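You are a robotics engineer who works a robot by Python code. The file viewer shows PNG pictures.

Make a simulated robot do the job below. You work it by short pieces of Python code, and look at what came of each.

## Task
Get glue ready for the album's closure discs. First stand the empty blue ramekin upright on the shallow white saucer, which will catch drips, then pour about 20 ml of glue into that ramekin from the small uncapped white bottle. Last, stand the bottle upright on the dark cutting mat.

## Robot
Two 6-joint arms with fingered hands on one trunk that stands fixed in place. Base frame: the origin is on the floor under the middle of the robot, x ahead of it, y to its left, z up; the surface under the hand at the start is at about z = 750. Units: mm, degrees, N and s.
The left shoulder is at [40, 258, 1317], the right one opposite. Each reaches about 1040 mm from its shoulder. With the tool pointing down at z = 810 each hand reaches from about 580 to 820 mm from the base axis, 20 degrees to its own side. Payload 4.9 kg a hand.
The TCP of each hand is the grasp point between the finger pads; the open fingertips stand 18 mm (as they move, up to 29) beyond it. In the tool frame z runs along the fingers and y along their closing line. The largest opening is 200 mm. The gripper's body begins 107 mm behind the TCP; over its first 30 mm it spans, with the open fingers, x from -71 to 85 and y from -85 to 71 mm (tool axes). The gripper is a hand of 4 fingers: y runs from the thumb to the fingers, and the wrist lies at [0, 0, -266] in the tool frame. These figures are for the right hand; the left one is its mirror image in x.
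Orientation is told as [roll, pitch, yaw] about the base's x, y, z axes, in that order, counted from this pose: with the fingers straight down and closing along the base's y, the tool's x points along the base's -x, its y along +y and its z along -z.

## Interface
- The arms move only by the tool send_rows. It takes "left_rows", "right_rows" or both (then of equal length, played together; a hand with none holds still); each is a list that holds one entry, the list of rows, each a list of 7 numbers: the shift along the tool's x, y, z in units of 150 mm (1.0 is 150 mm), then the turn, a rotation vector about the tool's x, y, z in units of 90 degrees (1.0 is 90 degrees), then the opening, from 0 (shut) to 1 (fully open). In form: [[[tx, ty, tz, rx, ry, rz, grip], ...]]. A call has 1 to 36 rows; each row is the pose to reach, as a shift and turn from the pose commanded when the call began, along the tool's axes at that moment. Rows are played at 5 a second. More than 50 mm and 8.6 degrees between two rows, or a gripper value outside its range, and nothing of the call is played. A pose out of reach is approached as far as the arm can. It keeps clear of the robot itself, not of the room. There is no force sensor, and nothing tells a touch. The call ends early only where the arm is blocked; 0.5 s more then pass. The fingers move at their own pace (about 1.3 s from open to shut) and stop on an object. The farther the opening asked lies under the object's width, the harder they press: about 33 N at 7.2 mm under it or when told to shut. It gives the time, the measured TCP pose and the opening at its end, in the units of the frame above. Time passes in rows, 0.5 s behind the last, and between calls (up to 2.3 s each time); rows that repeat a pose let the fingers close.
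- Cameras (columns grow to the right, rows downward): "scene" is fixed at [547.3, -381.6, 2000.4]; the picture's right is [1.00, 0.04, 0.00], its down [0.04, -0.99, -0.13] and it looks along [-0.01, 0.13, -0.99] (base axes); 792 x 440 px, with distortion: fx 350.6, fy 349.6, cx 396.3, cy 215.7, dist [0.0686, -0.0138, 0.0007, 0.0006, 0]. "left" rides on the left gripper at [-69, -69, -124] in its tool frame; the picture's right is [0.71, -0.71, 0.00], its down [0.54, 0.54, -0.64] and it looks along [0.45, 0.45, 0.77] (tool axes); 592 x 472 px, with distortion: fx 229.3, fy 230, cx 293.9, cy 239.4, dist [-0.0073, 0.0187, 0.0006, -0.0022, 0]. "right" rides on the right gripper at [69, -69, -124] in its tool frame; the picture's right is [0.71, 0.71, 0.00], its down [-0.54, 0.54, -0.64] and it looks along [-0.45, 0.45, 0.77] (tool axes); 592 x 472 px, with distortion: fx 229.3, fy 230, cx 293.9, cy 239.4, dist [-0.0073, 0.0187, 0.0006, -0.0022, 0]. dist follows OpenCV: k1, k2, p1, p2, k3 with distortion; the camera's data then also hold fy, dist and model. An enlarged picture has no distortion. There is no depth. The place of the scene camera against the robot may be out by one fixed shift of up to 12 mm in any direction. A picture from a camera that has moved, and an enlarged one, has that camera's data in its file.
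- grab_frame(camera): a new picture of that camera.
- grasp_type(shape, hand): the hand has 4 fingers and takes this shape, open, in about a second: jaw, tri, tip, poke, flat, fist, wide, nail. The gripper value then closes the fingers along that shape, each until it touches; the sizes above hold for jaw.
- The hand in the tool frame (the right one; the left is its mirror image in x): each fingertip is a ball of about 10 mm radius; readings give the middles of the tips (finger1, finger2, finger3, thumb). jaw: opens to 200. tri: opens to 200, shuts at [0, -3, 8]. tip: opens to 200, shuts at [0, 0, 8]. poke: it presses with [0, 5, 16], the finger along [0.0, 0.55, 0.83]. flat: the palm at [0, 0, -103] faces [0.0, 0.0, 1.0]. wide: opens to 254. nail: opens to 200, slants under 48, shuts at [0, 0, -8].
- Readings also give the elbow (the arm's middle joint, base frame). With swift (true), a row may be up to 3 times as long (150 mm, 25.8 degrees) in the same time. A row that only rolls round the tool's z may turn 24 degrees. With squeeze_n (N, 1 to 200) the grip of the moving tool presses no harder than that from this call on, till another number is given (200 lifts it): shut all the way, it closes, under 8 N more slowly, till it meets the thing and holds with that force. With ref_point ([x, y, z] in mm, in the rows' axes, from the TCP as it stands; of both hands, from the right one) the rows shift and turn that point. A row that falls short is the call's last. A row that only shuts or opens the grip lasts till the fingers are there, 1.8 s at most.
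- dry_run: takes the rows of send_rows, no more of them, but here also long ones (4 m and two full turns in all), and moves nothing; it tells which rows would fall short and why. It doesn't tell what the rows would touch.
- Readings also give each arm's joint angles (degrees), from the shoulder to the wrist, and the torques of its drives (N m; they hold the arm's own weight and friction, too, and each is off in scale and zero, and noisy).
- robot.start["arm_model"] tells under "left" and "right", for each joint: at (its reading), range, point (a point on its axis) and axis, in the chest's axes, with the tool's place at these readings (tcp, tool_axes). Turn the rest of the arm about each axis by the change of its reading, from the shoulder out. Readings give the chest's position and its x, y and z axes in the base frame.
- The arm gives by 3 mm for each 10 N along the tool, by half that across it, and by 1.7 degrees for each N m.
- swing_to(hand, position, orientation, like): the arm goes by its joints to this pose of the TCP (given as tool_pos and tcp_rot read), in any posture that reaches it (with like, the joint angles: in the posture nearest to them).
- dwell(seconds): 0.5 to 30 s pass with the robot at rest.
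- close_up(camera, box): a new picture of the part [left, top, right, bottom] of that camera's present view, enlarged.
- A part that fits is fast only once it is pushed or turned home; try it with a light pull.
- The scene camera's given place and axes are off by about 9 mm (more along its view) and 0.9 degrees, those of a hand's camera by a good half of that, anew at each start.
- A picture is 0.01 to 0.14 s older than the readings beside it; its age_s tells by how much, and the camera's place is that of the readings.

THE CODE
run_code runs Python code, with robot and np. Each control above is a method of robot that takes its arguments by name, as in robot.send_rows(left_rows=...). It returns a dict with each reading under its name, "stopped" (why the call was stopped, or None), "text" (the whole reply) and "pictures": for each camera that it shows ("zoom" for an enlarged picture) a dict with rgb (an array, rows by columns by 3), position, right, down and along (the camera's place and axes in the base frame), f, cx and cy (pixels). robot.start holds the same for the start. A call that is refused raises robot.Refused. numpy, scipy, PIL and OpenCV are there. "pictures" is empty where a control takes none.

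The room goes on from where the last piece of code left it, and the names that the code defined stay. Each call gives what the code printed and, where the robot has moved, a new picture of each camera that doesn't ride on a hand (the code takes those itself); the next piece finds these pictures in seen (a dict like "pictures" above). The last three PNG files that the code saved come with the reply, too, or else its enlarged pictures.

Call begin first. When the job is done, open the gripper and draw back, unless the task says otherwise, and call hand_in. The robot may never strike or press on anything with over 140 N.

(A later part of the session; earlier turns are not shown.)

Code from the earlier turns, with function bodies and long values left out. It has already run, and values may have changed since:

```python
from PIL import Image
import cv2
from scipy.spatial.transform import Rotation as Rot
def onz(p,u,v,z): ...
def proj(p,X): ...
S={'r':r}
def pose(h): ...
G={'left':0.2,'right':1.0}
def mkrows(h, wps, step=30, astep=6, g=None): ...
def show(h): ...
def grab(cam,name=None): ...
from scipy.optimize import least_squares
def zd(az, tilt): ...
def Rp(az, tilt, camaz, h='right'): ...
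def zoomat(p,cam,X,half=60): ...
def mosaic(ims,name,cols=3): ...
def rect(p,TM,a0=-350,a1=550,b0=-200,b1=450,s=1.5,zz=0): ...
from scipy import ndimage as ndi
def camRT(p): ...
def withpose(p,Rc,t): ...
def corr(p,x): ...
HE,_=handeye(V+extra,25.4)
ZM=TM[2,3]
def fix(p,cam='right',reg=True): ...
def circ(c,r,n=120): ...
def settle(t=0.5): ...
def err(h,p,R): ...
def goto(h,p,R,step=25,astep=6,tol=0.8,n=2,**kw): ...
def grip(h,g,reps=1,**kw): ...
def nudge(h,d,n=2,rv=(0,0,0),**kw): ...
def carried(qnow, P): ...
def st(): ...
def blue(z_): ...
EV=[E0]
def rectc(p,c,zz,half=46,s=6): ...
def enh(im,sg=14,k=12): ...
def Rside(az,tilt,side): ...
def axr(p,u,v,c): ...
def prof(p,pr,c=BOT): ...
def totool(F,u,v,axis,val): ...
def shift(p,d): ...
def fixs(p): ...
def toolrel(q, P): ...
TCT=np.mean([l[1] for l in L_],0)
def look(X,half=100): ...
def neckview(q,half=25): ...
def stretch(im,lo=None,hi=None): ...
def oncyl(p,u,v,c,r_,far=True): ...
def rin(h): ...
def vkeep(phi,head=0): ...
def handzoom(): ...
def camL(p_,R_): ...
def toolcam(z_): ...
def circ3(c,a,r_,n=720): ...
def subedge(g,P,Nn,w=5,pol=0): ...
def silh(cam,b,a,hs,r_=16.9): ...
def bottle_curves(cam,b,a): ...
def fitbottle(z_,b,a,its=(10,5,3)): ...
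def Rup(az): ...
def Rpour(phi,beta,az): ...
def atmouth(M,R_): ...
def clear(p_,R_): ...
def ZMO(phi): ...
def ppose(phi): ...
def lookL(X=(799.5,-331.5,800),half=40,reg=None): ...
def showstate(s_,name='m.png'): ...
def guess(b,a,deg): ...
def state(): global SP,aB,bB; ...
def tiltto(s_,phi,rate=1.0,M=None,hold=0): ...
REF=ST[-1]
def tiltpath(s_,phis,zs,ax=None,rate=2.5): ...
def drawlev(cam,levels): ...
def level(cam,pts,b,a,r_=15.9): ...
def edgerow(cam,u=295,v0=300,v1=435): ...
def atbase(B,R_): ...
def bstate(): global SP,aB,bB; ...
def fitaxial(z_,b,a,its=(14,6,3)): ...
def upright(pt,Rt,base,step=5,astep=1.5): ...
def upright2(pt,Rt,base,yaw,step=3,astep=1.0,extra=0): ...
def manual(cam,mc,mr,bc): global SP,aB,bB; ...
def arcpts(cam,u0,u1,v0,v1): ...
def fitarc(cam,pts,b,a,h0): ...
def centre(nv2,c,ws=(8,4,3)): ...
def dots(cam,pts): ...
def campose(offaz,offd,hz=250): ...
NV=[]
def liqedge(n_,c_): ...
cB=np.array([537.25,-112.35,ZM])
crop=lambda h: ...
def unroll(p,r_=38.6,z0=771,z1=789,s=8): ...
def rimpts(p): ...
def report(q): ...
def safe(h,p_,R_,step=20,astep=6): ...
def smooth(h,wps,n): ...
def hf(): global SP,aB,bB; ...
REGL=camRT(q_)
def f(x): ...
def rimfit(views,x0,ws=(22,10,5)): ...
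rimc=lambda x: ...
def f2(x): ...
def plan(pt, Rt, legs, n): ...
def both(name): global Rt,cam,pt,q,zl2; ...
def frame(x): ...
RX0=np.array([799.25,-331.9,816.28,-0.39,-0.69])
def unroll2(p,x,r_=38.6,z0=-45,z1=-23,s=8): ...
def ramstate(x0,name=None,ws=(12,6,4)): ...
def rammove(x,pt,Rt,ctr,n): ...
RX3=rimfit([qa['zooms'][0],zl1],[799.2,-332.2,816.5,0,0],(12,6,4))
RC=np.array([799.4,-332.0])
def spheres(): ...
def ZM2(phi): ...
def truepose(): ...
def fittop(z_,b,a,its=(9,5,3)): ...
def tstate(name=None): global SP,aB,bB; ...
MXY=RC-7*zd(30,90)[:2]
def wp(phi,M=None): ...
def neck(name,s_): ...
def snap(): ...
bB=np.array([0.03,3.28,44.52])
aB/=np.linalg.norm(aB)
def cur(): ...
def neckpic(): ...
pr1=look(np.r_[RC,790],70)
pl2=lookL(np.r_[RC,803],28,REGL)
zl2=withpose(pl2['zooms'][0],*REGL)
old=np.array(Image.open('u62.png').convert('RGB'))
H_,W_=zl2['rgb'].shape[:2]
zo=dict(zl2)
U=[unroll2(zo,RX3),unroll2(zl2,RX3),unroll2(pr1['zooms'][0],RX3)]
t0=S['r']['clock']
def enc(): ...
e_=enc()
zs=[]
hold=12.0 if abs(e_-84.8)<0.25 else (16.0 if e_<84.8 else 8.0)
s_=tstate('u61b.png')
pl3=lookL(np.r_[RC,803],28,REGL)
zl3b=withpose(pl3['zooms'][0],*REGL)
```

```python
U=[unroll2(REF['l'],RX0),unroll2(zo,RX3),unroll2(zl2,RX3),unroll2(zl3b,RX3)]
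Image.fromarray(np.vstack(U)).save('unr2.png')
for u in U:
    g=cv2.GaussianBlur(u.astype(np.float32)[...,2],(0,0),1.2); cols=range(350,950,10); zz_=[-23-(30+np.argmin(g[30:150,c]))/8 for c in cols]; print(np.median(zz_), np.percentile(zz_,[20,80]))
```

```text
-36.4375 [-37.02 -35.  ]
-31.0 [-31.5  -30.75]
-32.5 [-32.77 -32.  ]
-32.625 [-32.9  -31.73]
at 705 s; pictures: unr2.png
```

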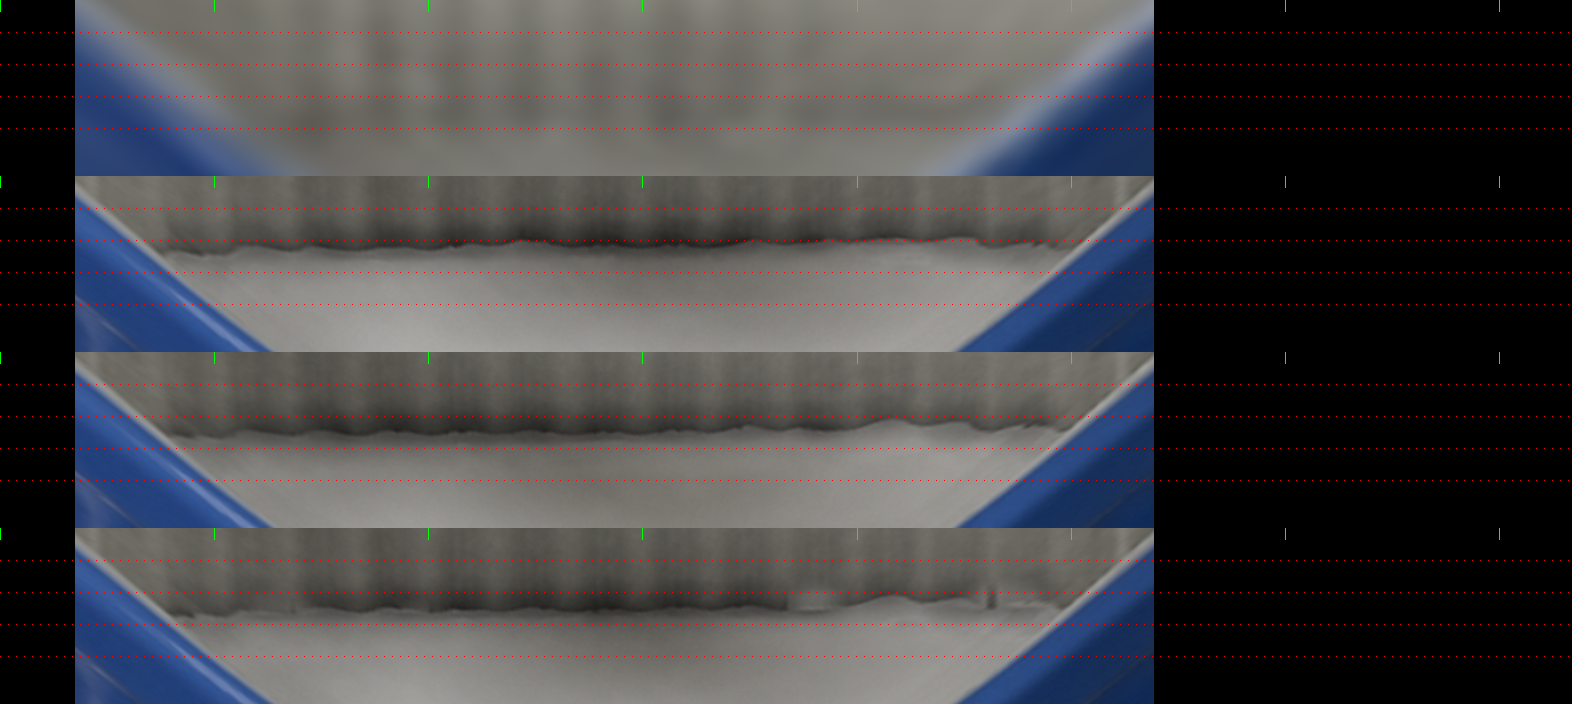

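```python
def wpm(az,phi,M): R_=Rp(az,phi,30); return (atmouth(M,R_),R_)
legs=[wpm(30,48,np.r_[MXY+[-2,-3],928])]
print([clear(*l) for l in legs])
smooth('right',legs,16); settle(4.0)
legs=[wpm(30,45,[755,-395,935]),wpm(30,25,[742,-428,925])]
print([clear(*l) for l in legs])
smooth('right',legs,30)
s_=tstate('u25b.png'); print(s_['ok'])
```

```text
[(np.float64(33.4), np.float64(97.3))]
right t 708.9 pos [821.8, -316.3, 890.7] rot [-37.8, 31.6, 154.1] w 25.9 q [31.8, 16.3, 0.0, 67.9, 64.0, -73.3, 114.3] elb [259.9, -363.0, 1028.4] stopped None
[(np.float64(37.5), np.float64(101.4)), (np.float64(30.4), np.float64(78.1))]
right t 719.7 pos [755.6, -412.4, 878.5] rot [-18.5, 17.2, 162.2] w 25.9 q [36.3, 21.8, 0.0, 65.8, 64.9, -101.0, 128.2] elb [271.1, -398.6, 1060.2] stopped None
reg 111 111 0.15 [ 0.51 -1.34 -0.04]
n [35, 22, 24, 24] med 0.005 base [ 0.29  2.89 44.01] mouth [  4.86   3.33 -51.88] axis deg [2.73 0.26]
t 719.7 ok True slip 0.2 tilt 23.53 mouth [ 741.66 -427.66  926.23] clear (np.float64(31.3), np.float64(79.4)) [[26.3, 0.2, 7.2], [0.1, 24.8, 7.8], [-21.4, -0.7, 7.9], [0.0, -19.5, 8.0]]
True
at 720 s; pictures: scene, u25b.png
```

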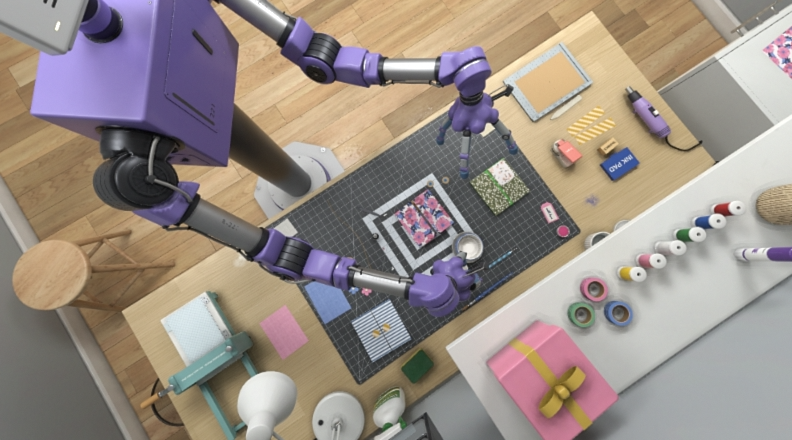

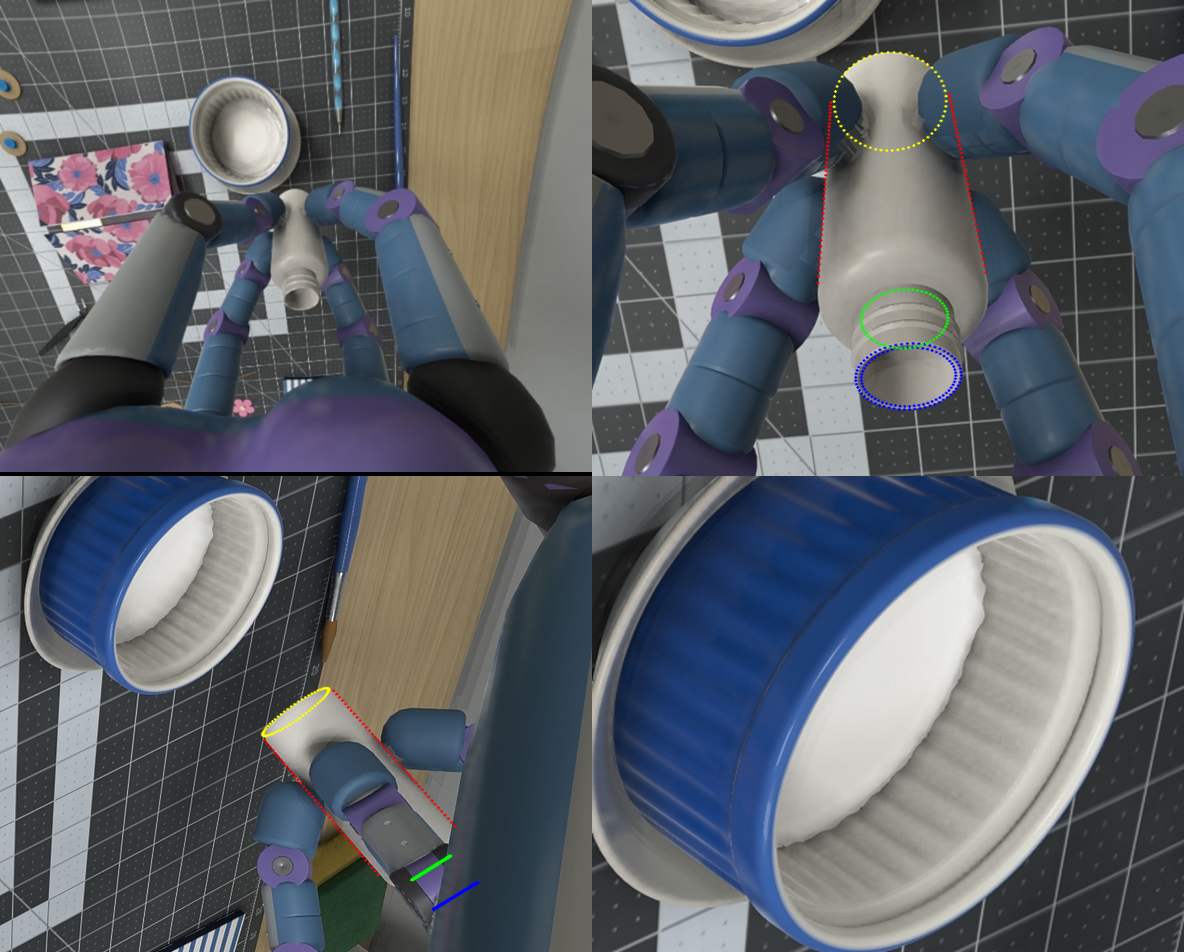

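```python
def Rvert(camaz):
    R_=Rp(0,0,camaz); aw=R_@aB; rv=np.cross(aw,[0,0,1.]); s=np.linalg.norm(rv); return Rot.from_rotvec(rv/s*np.arcsin(s)).as_matrix()@R_
def tryspot(xy,camaz):
    R_=Rvert(camaz); P0=atbase([xy[0],xy[1],ZM],R_); out=[]
    for dz_ in (45,0,60,90,120):
        rows=mkrows('right',[(P0+[0,0,45],R_),(P0+[0,0,dz_],R_)],20,6)
        out.append(robot.dry_run(right_rows=[rows[:36]])['text'].startswith('every'))
    return out
for xy in [(749,-452),(730,-445),(715,-450),(700,-455),(690,-470)]:
    print(xy,[(c_,tryspot(xy,c_)) for c_ in (30,10)])
I4=np.eye(4); I4[2,3]=ZM
q=s_['r']
ims=[]
for p_ in [q]+list(EV[:2]):
    im=rect(p_,I4,560,900,-580,-260,2.0).copy()
    for xy in [(749,-452),(730,-445),(715,-450),(700,-455),(690,-470)]:
        cv2.circle(im,(int((xy[0]-560)*2),int((-260-xy[1])*2)),34,(255,255,0),1)
    ims.append(im)
Image.fromarray(np.hstack(ims)).save('spots1.png')
```

```text
(749, -452) [(30, [True, True, True, True, True]), (10, [True, True, True, True, True])]
(730, -445) [(30, [True, True, True, True, True]), (10, [True, True, True, True, True])]
(715, -450) [(30, [True, True, True, True, True]), (10, [True, True, True, True, True])]
(700, -455) [(30, [True, True, True, True, True]), (10, [True, True, True, True, True])]
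(690, -470) [(30, [True, True, True, True, True]), (10, [True, True, True, True, True])]
at 720 s; pictures: scene
```

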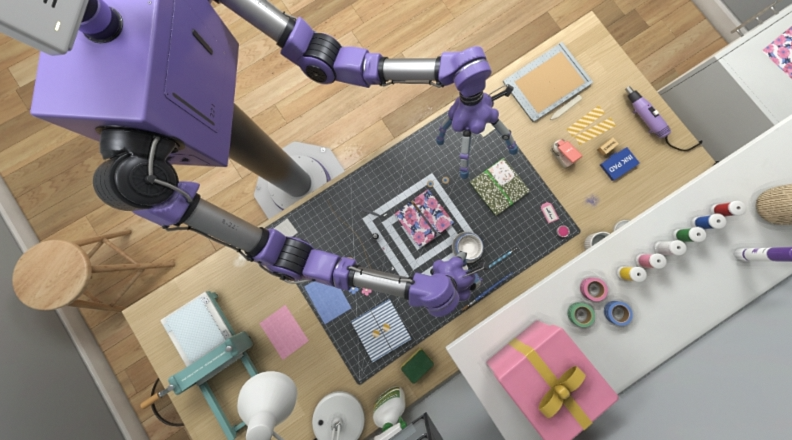

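```python
Image.fromarray(np.hstack(ims)).save('spotsmap_b.png')
import os; print(os.path.abspath('spotsmap_b.png'))
```

```text
/workdir/runs/start0/spotsmap_b.png
at 720 s; pictures: none, as the robot has not moved
```

```python
Image.fromarray(np.hstack(ims)).resize((1530,480)).save('spotsmap_c.png')
```

```text
at 720 s; pictures: spotsmap_c.png
```

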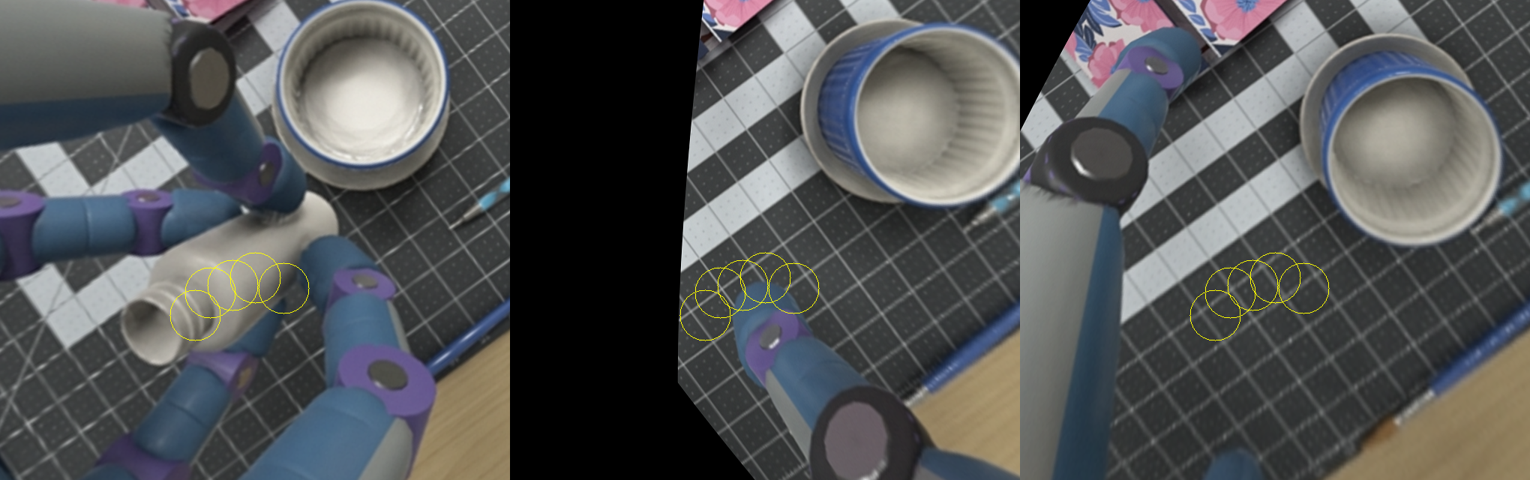

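```python
SPOT=np.array([700,-455.])
Rv0=Rvert(30)
legs=[wpm(30,12,[720,-445,915]),(atbase(np.r_[SPOT,ZM+30],Rv0),Rv0)]
print([clear(*l) for l in legs])
smooth('right',legs,24)
s_=tstate('u0b.png'); print(s_['ok'], 'base',s_['b'],'axis',s_['a']*57.3, S['r']['right_joint torques'])
```

```text
[(np.float64(59.1), np.float64(65.5)), (np.float64(61.5), np.float64(30.5))]
right t 725.2 pos [699.7, -450.4, 826.6] rot [0.2, 2.9, 165.1] w 25.9 q [40.2, 17.7, 0.0, 56.8, 52.3, -116.9, 134.5] elb [295.4, -372.5, 1066.0] stopped None
reg 74 72 0.17 [ 0.63 -0.59 -0.65]
n [34, 21, 24, 24] med 0.044 base [ 0.37  2.92 44.  ] mouth [  4.89   3.27 -51.89] axis deg [2.7  0.21]
t 725.2 ok True slip 0.1 tilt 0.59 mouth [ 701.51 -453.77  878.1 ] clear (np.float64(59.6), np.float64(29.9)) [[26.3, 0.2, 7.2], [0.1, 24.8, 7.8], [-21.4, -0.7, 7.9], [0.0, -19.5, 8.0]]
True base [ 702.14 -453.77  782.11] axis [-0.38 -0.   57.3 ] [27.17, 6.91, 0.29, 7.52, 0.33, 0.27, 0.2]
at 725 s; pictures: scene, u0b.png
```

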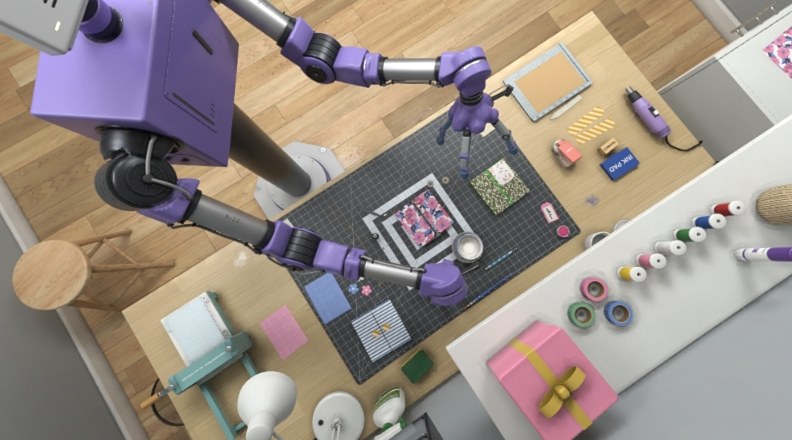

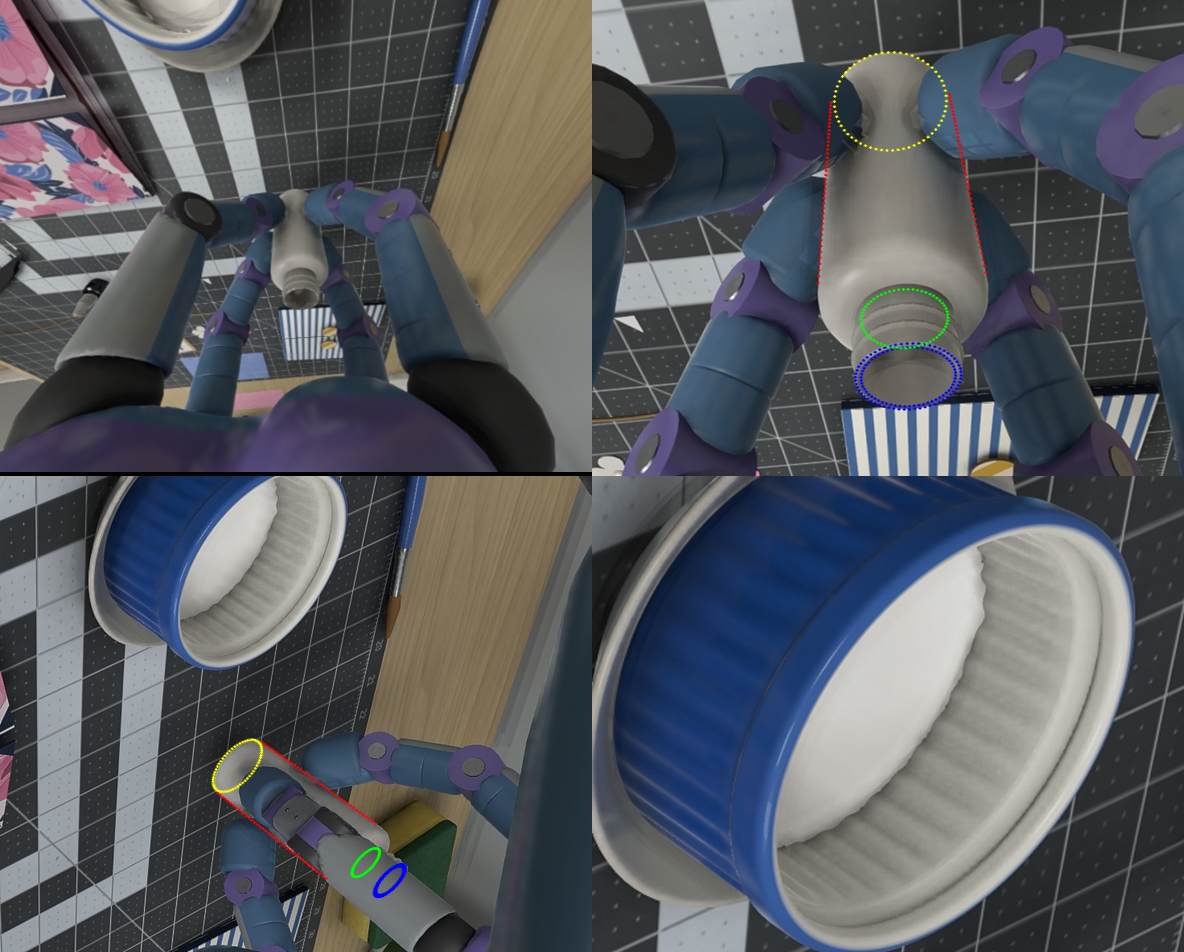

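```python
nudge('right',[0,0,-24],8)
def tq(n=4):
    v=[]
    for i in range(n):
        settle(0.5); v.append(S['r']['right_joint torques'])
    return np.mean(v,0)
def basez():
    q,pt,Rt=truepose(); return pt+Rt@bB,(Rt@aB)*57.3
T0=tq(2); print(T0,basez())
for i in range(6):
    nudge('right',[0,0,-1.5],1); T_=tq(2); b_,a_=basez(); print(i,T_-T0,b_,a_)
    if T0[0]-T_[0]>1.5 or b_[2]<ZM-0.8: break
```

```text
right t 727.6 pos [699.3, -450.2, 802.3] rot [0.2, 2.9, 165.1] w 25.9 q [40.1, 17.2, 0.0, 53.7, 49.5, -112.3, 131.6] elb [295.8, -368.7, 1063.6] stopped None
reg 75 70 0.19 [ 0.8  -0.87  0.98]
[27.85  7.12  1.04  7.28  0.32  0.41  0.23] (array([ 702.49, -453.54,  758.74]), array([-0.37,  0.  , 57.3 ]))
right t 729.5 pos [698.8, -449.8, 802.5] rot [0.2, 2.9, 165.1] w 25.9 q [40.1, 17.2, 0.0, 53.5, 49.3, -112.1, 131.4] elb [295.8, -368.7, 1063.6] stopped None
reg 74 70 0.2 [ 1.42 -0.2   0.12]
0 [ 0.07 -0.36 -0.05  0.09  0.01 -0.01  0.02] [ 702.49 -453.5   757.6 ] [-0.36  0.01 57.3 ]
right t 731.5 pos [699.3, -450.6, 799.2] rot [0.2, 2.9, 165.1] w 25.9 q [40.2, 17.2, 0.0, 53.1, 49.1, -111.6, 131.1] elb [294.4, -369.7, 1066.2] stopped None
reg 74 72 0.2 [ 0.99 -0.95  0.44]
1 [-0.15 -0.46 -0.6   0.01  0.01 -0.06 -0.04] [ 702.5  -454.42  755.5 ] [-0.38  0.   57.3 ]
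right t 733.5 pos [699.0, -450.1, 798.1] rot [0.2, 3.0, 164.9] w 25.9 q [39.9, 17.1, 0.0, 53.3, 49.0, -111.4, 131.1] elb [290.8, -368.4, 1066.8] stopped None
reg 69 65 0.18 [ 0.47 -1.    0.25]
2 [-0.18 -0.37 -0.24 -0.37  0.01 -0.08  0.04] [ 701.47 -453.5   753.31] [-0.38  0.01 57.3 ]
right t 735.7 pos [698.7, -451.4, 796.4] rot [0.2, 3.0, 164.9] w 25.9 q [40.0, 17.2, 0.0, 53.0, 48.9, -111.2, 130.9] elb [293.8, -368.3, 1064.3] stopped None
reg 71 68 0.2 [ 0.99 -1.11  0.15]
3 [-0.7  -0.96 -0.15  0.09  0.1  -0.11  0.02] [ 701.69 -454.38  752.7 ] [-0.37  0.   57.3 ]
right t 737.8 pos [698.9, -451.3, 796.0] rot [0.2, 3.0, 165.0] w 26.2 q [40.1, 17.1, 0.0, 52.8, 48.7, -111.0, 130.7] elb [297.1, -368.9, 1065.3] stopped None
reg 69 65 0.18 [ 1.08 -1.1   0.05]
4 [-2.12 -0.6   0.03 -0.94 -0.03  0.03  0.02] [ 702.04 -454.37  752.11] [-0.39  0.03 57.3 ]
at 739 s; pictures: scene, 1071_zoom.png, 1077_zoom.png, 1083_zoom.png
```

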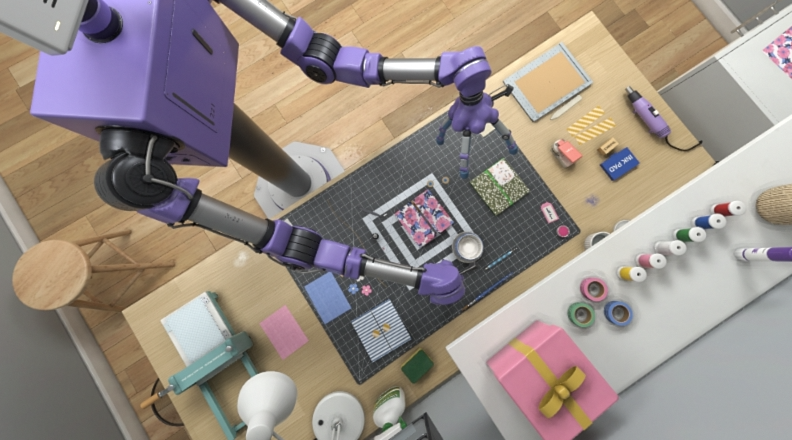

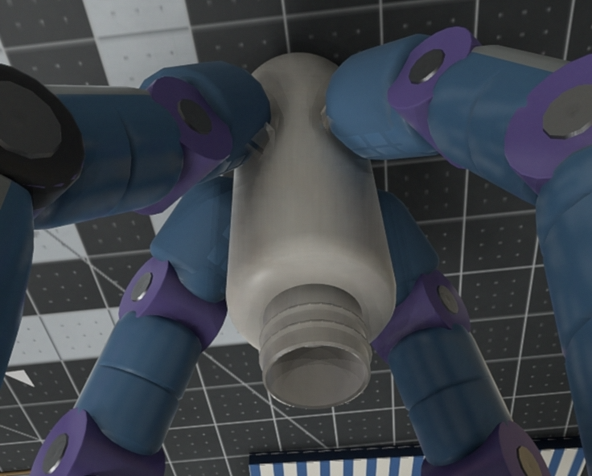

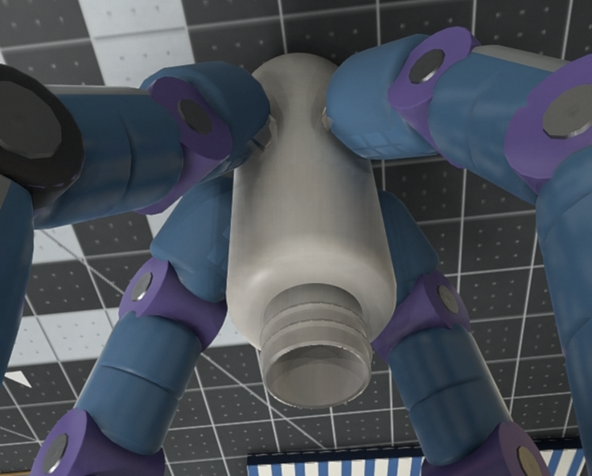

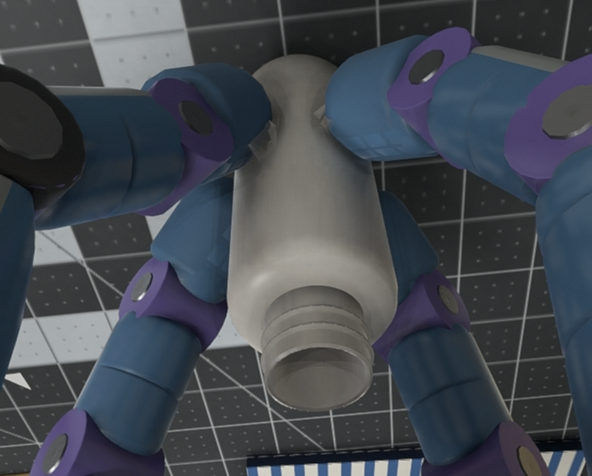

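```python
S['r']=robot.send_rows(right_rows=[[[0,0,0,0,0,0,g_] for g_ in (0.12,0.15,0.17,0.19,0.22,0.26,0.30,0.34,0.38,0.38)]]); G['right']=0.38; settle(1.0); show('right')
print(S['r']['right_fingertips'])
q,pt,Rt=truepose(); pl=lookL(np.r_[702,-454,800],50,REGL)
mosaic([q,q['zooms'][0],pl['zooms'][0]],'rel2.png',3)
```

```text
right t 743.3 pos [699.0, -451.4, 795.1] rot [0.0, 3.0, 165.0] w 76.0 q [40.0, 17.1, 0.0, 52.7, 48.6, -110.7, 130.6] elb [294.3, -366.1, 1065.6] stopped None
[[47.9, 0.0, 9.2], [-0.1, 48.4, 7.8], [-48.0, 0.4, 7.8], [-0.7, -47.0, 8.7]]
reg 72 70 0.15 [ 1.17 -0.54 -0.15]
at 743 s; pictures: scene, rel2.png
```

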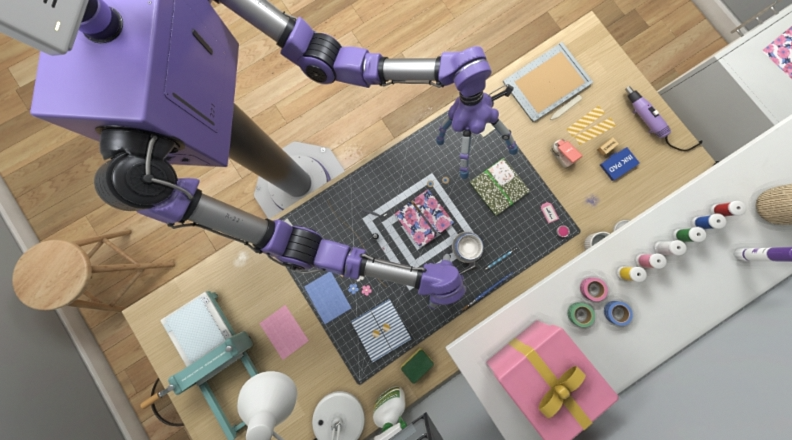

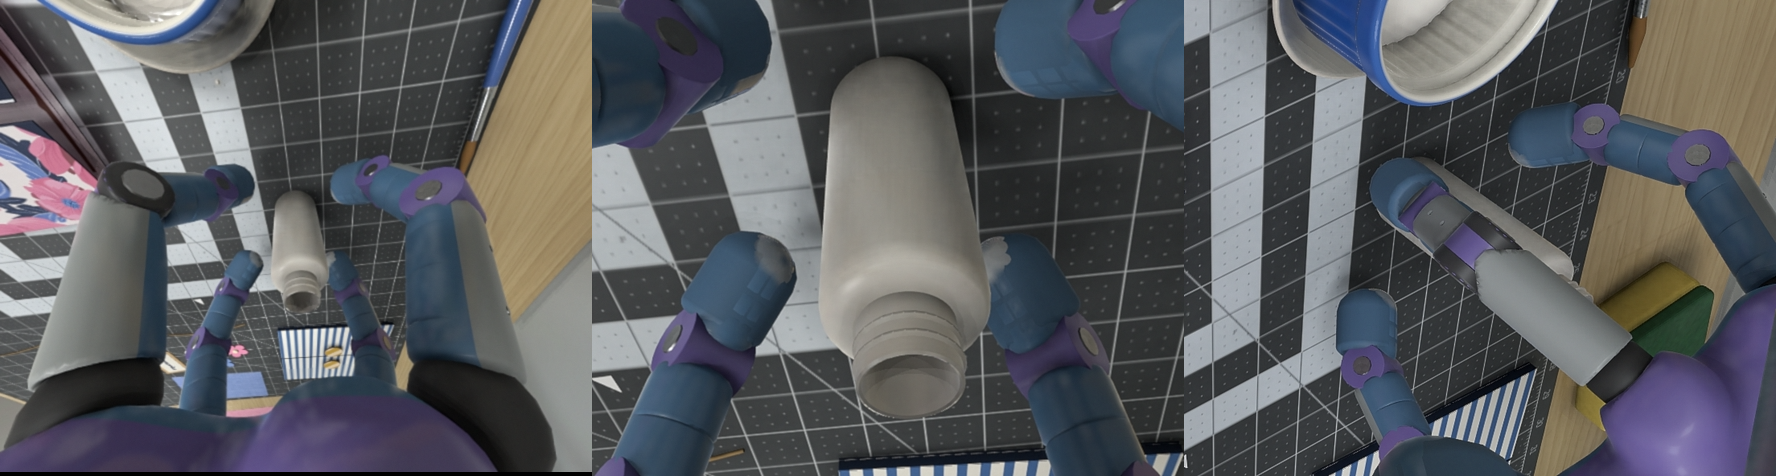

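```python
nudge('right',[0,0,120],16)
Mo2=np.array([702,-454.4,ZM+96]); Rv2=Rp(30,40,30)
def cp(offaz,offd,hz=255): return Mo2+zd(offaz,90)*offd+[0,0,hz]-Rv2@TCT
OFFS=[(210,62),(300,62),(30,62),(120,62)]
for o_ in OFFS:
    P_=cp(*o_); rows=mkrows('right',[(P_,Rv2)],20,6)
    print(o_,P_,'wrist',P_+Rv2@[0,0,-266],len(rows),robot.dry_run(right_rows=[rows])['text'][:60])
q,pt,Rt=truepose(); mosaic([q,q['zooms'][0]],'up2.png',2)
```

```text
right t 747.5 pos [700.5, -450.4, 913.6] rot [0.1, 3.1, 165.0] w 76.0 q [43.1, 19.2, 0.0, 64.6, 63.9, -134.0, 146.0] elb [301.8, -383.3, 1084.1] stopped None
(210, 62) [ 648.39 -482.84  944.  ] wrist [ 500.31 -568.33 1147.77] 7 every row is in reach
right fingertips at the last pose, as 
(300, 62) [ 733.08 -505.53  944.  ] wrist [ 585.01 -591.02 1147.77] 7 every row is in reach
right fingertips at the last pose, as 
(30, 62) [ 755.77 -420.84  944.  ] wrist [ 607.7  -506.33 1147.77] 7 every row is in reach
right fingertips at the last pose, as 
(120, 62) [ 671.08 -398.14  944.  ] wrist [ 523.01 -483.64 1147.77] 7 every row is in reach
right fingertips at the last pose, as 
reg 122 119 0.2 [ 0.53 -0.34 -0.28]
at 747 s; pictures: scene, up2.png
```

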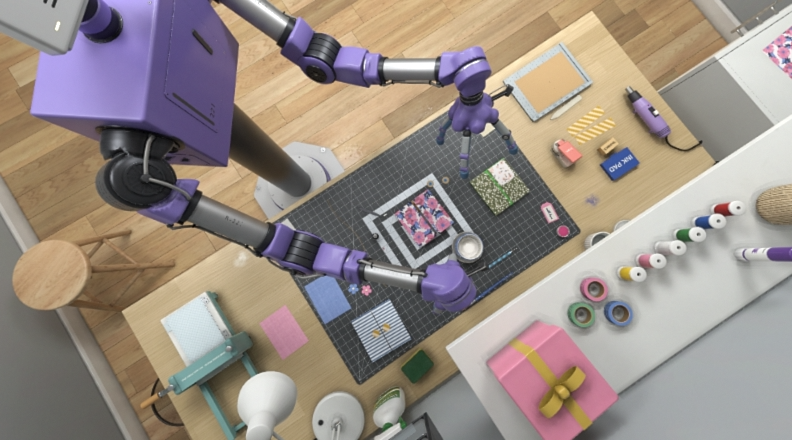

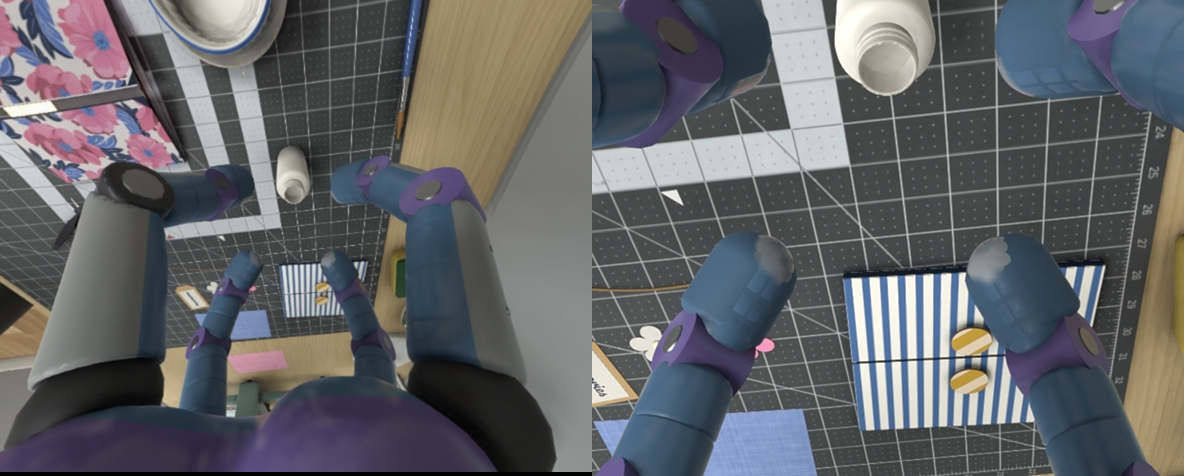

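```python
NV2=[]; PV2=[]
for o_ in [(120,62),(30,62),(300,58),(210,62)]:
    safe('right',cp(*o_),Rv2,15,4)
    p=grab('right'); p['zooms']=[]; pc=corr(p,HE)
    q=fix(p); Rc_,t__=camRT(q)
    zz1=zoomat(dict(q,zooms=[]),'right',Mo2,18); zz2=zoomat(dict(q,zooms=[]),'right',np.r_[RC,795],62)
    NV2.append(withpose(zz1,Rc_,t__)); PV2.append(withpose(zz2,Rc_,t__))
mosaic(NV2,'nv2b.png',2); mosaic(PV2,'pv2b.png',2)
```

```text
right t 750.4 pos [670.8, -398.9, 944.7] rot [-30.1, 26.8, 157.5] w 76.1 q [13.5, 39.2, 0.0, 97.2, 82.0, -86.5, 135.4] elb [135.7, -494.1, 1040.3] stopped None
reg 184 184 0.15 [ 0.29 -0.53  0.37]
right t 752.5 pos [755.4, -421.0, 945.1] rot [-30.8, 27.0, 157.6] w 76.1 q [29.2, 30.4, 0.0, 77.4, 77.9, -90.2, 125.6] elb [226.1, -442.0, 1053.9] stopped None
reg 223 223 0.17 [ 1.65 -2.18 -0.05]
right t 754.5 pos [731.8, -499.1, 944.5] rot [-30.7, 27.0, 157.7] w 76.1 q [27.3, 39.4, 0.0, 73.7, 87.2, -87.6, 119.4] elb [203.1, -492.1, 1076.5] stopped None
reg 180 180 0.17 [ 1.74 -1.59 -0.35]
right t 756.8 pos [647.8, -483.2, 941.2] rot [-30.9, 27.0, 157.3] w 76.1 q [7.8, 53.0, 0.0, 92.7, 93.9, -75.5, 125.6] elb [103.4, -557.8, 1095.8] stopped None
reg 184 183 0.16 [ 0.22 -1.41  0.51]
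at 757 s; pictures: scene, nv2b.png, pv2b.png
```

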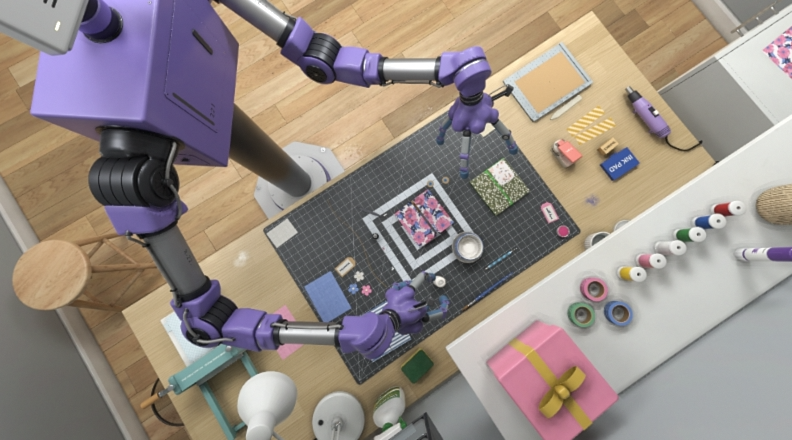

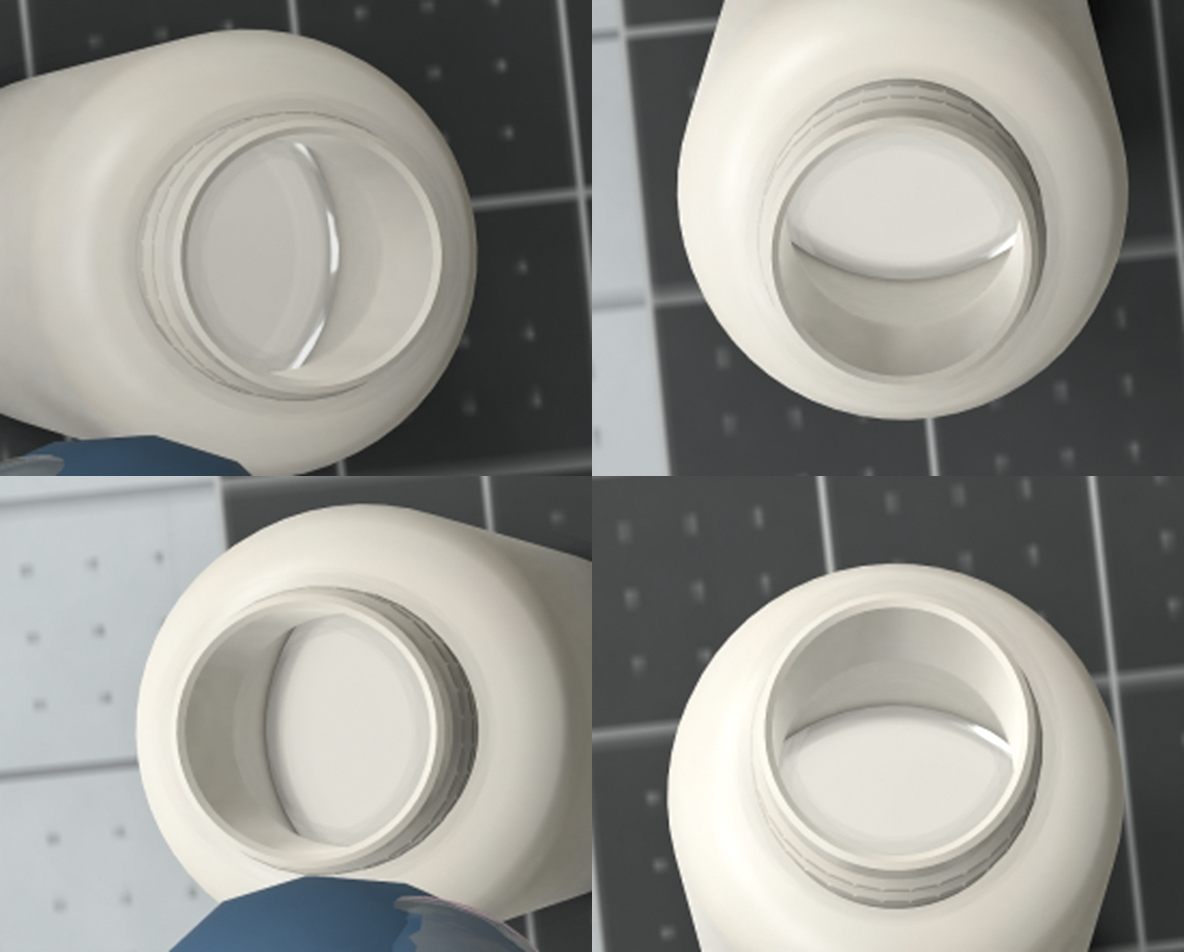

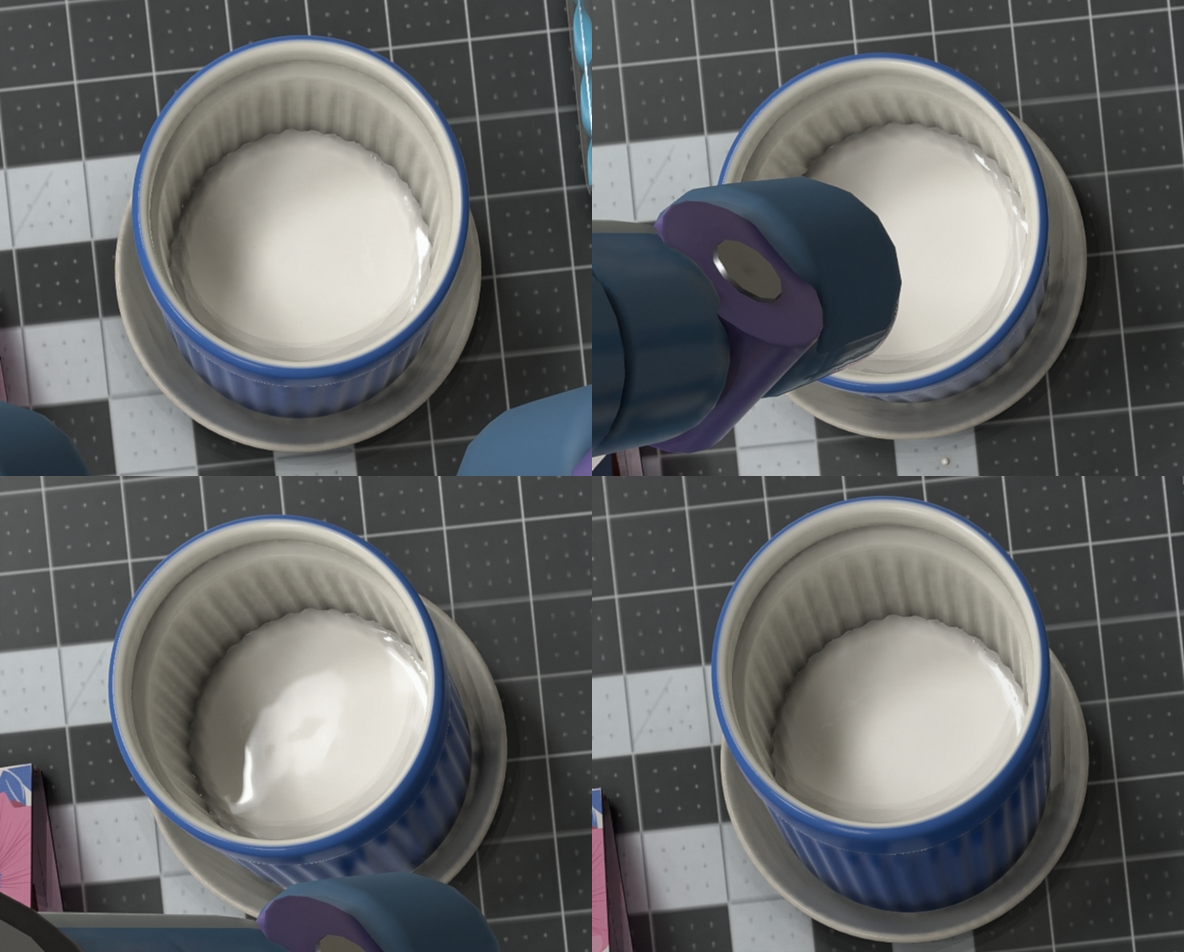

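```python
def outline(n_,c_,h0):
    # outer boundary of the dark meniscus line, searched radially
    g=cv2.GaussianBlur(n_['rgb'].astype(np.float32).mean(2),(0,0),1.0)
    Pm=proj(n_,circ([c_[0],c_[1],ZM+96],7.3,90)); m=np.zeros(g.shape,np.uint8); cv2.fillPoly(m,[np.round(Pm).astype(np.int32)],1)
    d=c_[:2]-n_['position'][:2]; a0=np.arctan2(d[1],d[0]); pts=[]
    for th in a0+np.radians(np.arange(-24,25,2)):
        rs=np.arange(10,16.5,0.02); P=np.c_[c_[0]+rs*np.cos(th),c_[1]+rs*np.sin(th),np.full(len(rs),ZM+h0)]; uv=proj(n_,P)
        ok=ndi.map_coordinates(m,[uv[:,1],uv[:,0]],order=0)>0; v=ndi.map_coordinates(g,[uv[:,1],uv[:,0]],order=3)
        if ok.sum()<80: continue
        v2=ndi.gaussian_filter1d(v,4,order=2); v2[~ndi.binary_erosion(ok,iterations=8)]=-9; k=np.argmax(v2)
        if v2[k]>0.04: pts.append(uv[k])
    return np.array(pts)
def levelfit(views,c0,h0,name):
    ob=[]; ims=[]
    for n_ in views:
        c_=centre(n_,c0); pts=outline(n_,c_,h0); ob.append((n_,c_,pts)); im=n_['rgb'].copy()
        for u,v in pts: cv2.circle(im,(int(round(u)),int(round(v))),1,(255,0,0),-1)
        ims.append(dict(n_,rgb=im))
    def f(x,r=None):
        return np.array([np.linalg.norm(onz(n_,u,v,ZM+x[0])[:2]-c_[:2])-(x[1] if r is None else r) for n_,c_,pts in ob for u,v in pts])
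    s=least_squares(f,[h0,13.3],loss='cauchy',f_scale=.1); print('free',s.x,np.median(np.abs(s.fun)))
    for r in (13.0,13.25,13.5):
        s=least_squares(lambda x:f(x,r),[h0],loss='cauchy',f_scale=.1); print('r',r,'level',s.x,np.median(np.abs(s.fun)).round(3))
    for n_,c_,pts in ob:
        if len(pts)>3:
            s=least_squares(lambda x:[np.linalg.norm(onz(n_,u,v,ZM+x[0])[:2]-c_[:2])-13.25 for u,v in pts],[h0],loss='cauchy',f_scale=.1); print(' view',len(pts),s.x)
    mosaic(ims,name,3)
levelfit(NV,cB,45.5,'lvA.png'); levelfit(NV2,Mo2,39,'lvB.png')
```

```text
mouth [537.26, -112.34, 8.49] 86 0.007
mouth [537.26, -112.35, 8.49] 51 0.008
mouth [537.28, -112.39, 8.48] 87 0.008
mouth [537.24, -112.37, 8.49] 41 0.006
mouth [537.26, -112.36, 8.48] 35 0.008
free [49.78 12.23] 0.14306597295399115
r 13.0 level [46.25] 0.134
r 13.25 level [45.29] 0.151
r 13.5 level [44.4] 0.172
 view 25 [45.02]
 view 25 [44.61]
 view 25 [46.09]
 view 25 [47.59]
 view 25 [45.91]
mouth [701.44, -454.67, 8.71] 60 0.038
mouth [701.38, -454.54, 8.62] 46 0.045
mouth [701.62, -454.5, 8.73] 68 0.033
mouth [701.46, -454.58, 8.68] 69 0.033
free [49.32 13.59] 0.09785718605999527
r 13.0 level [51.78] 0.095
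r 13.25 level [50.74] 0.094
r 13.5 level [49.69] 0.095
 view 25 [48.53]
 view 25 [50.93]
 view 25 [50.55]
 view 25 [50.51]
at 757 s; pictures: lvA.png, lvB.png
```

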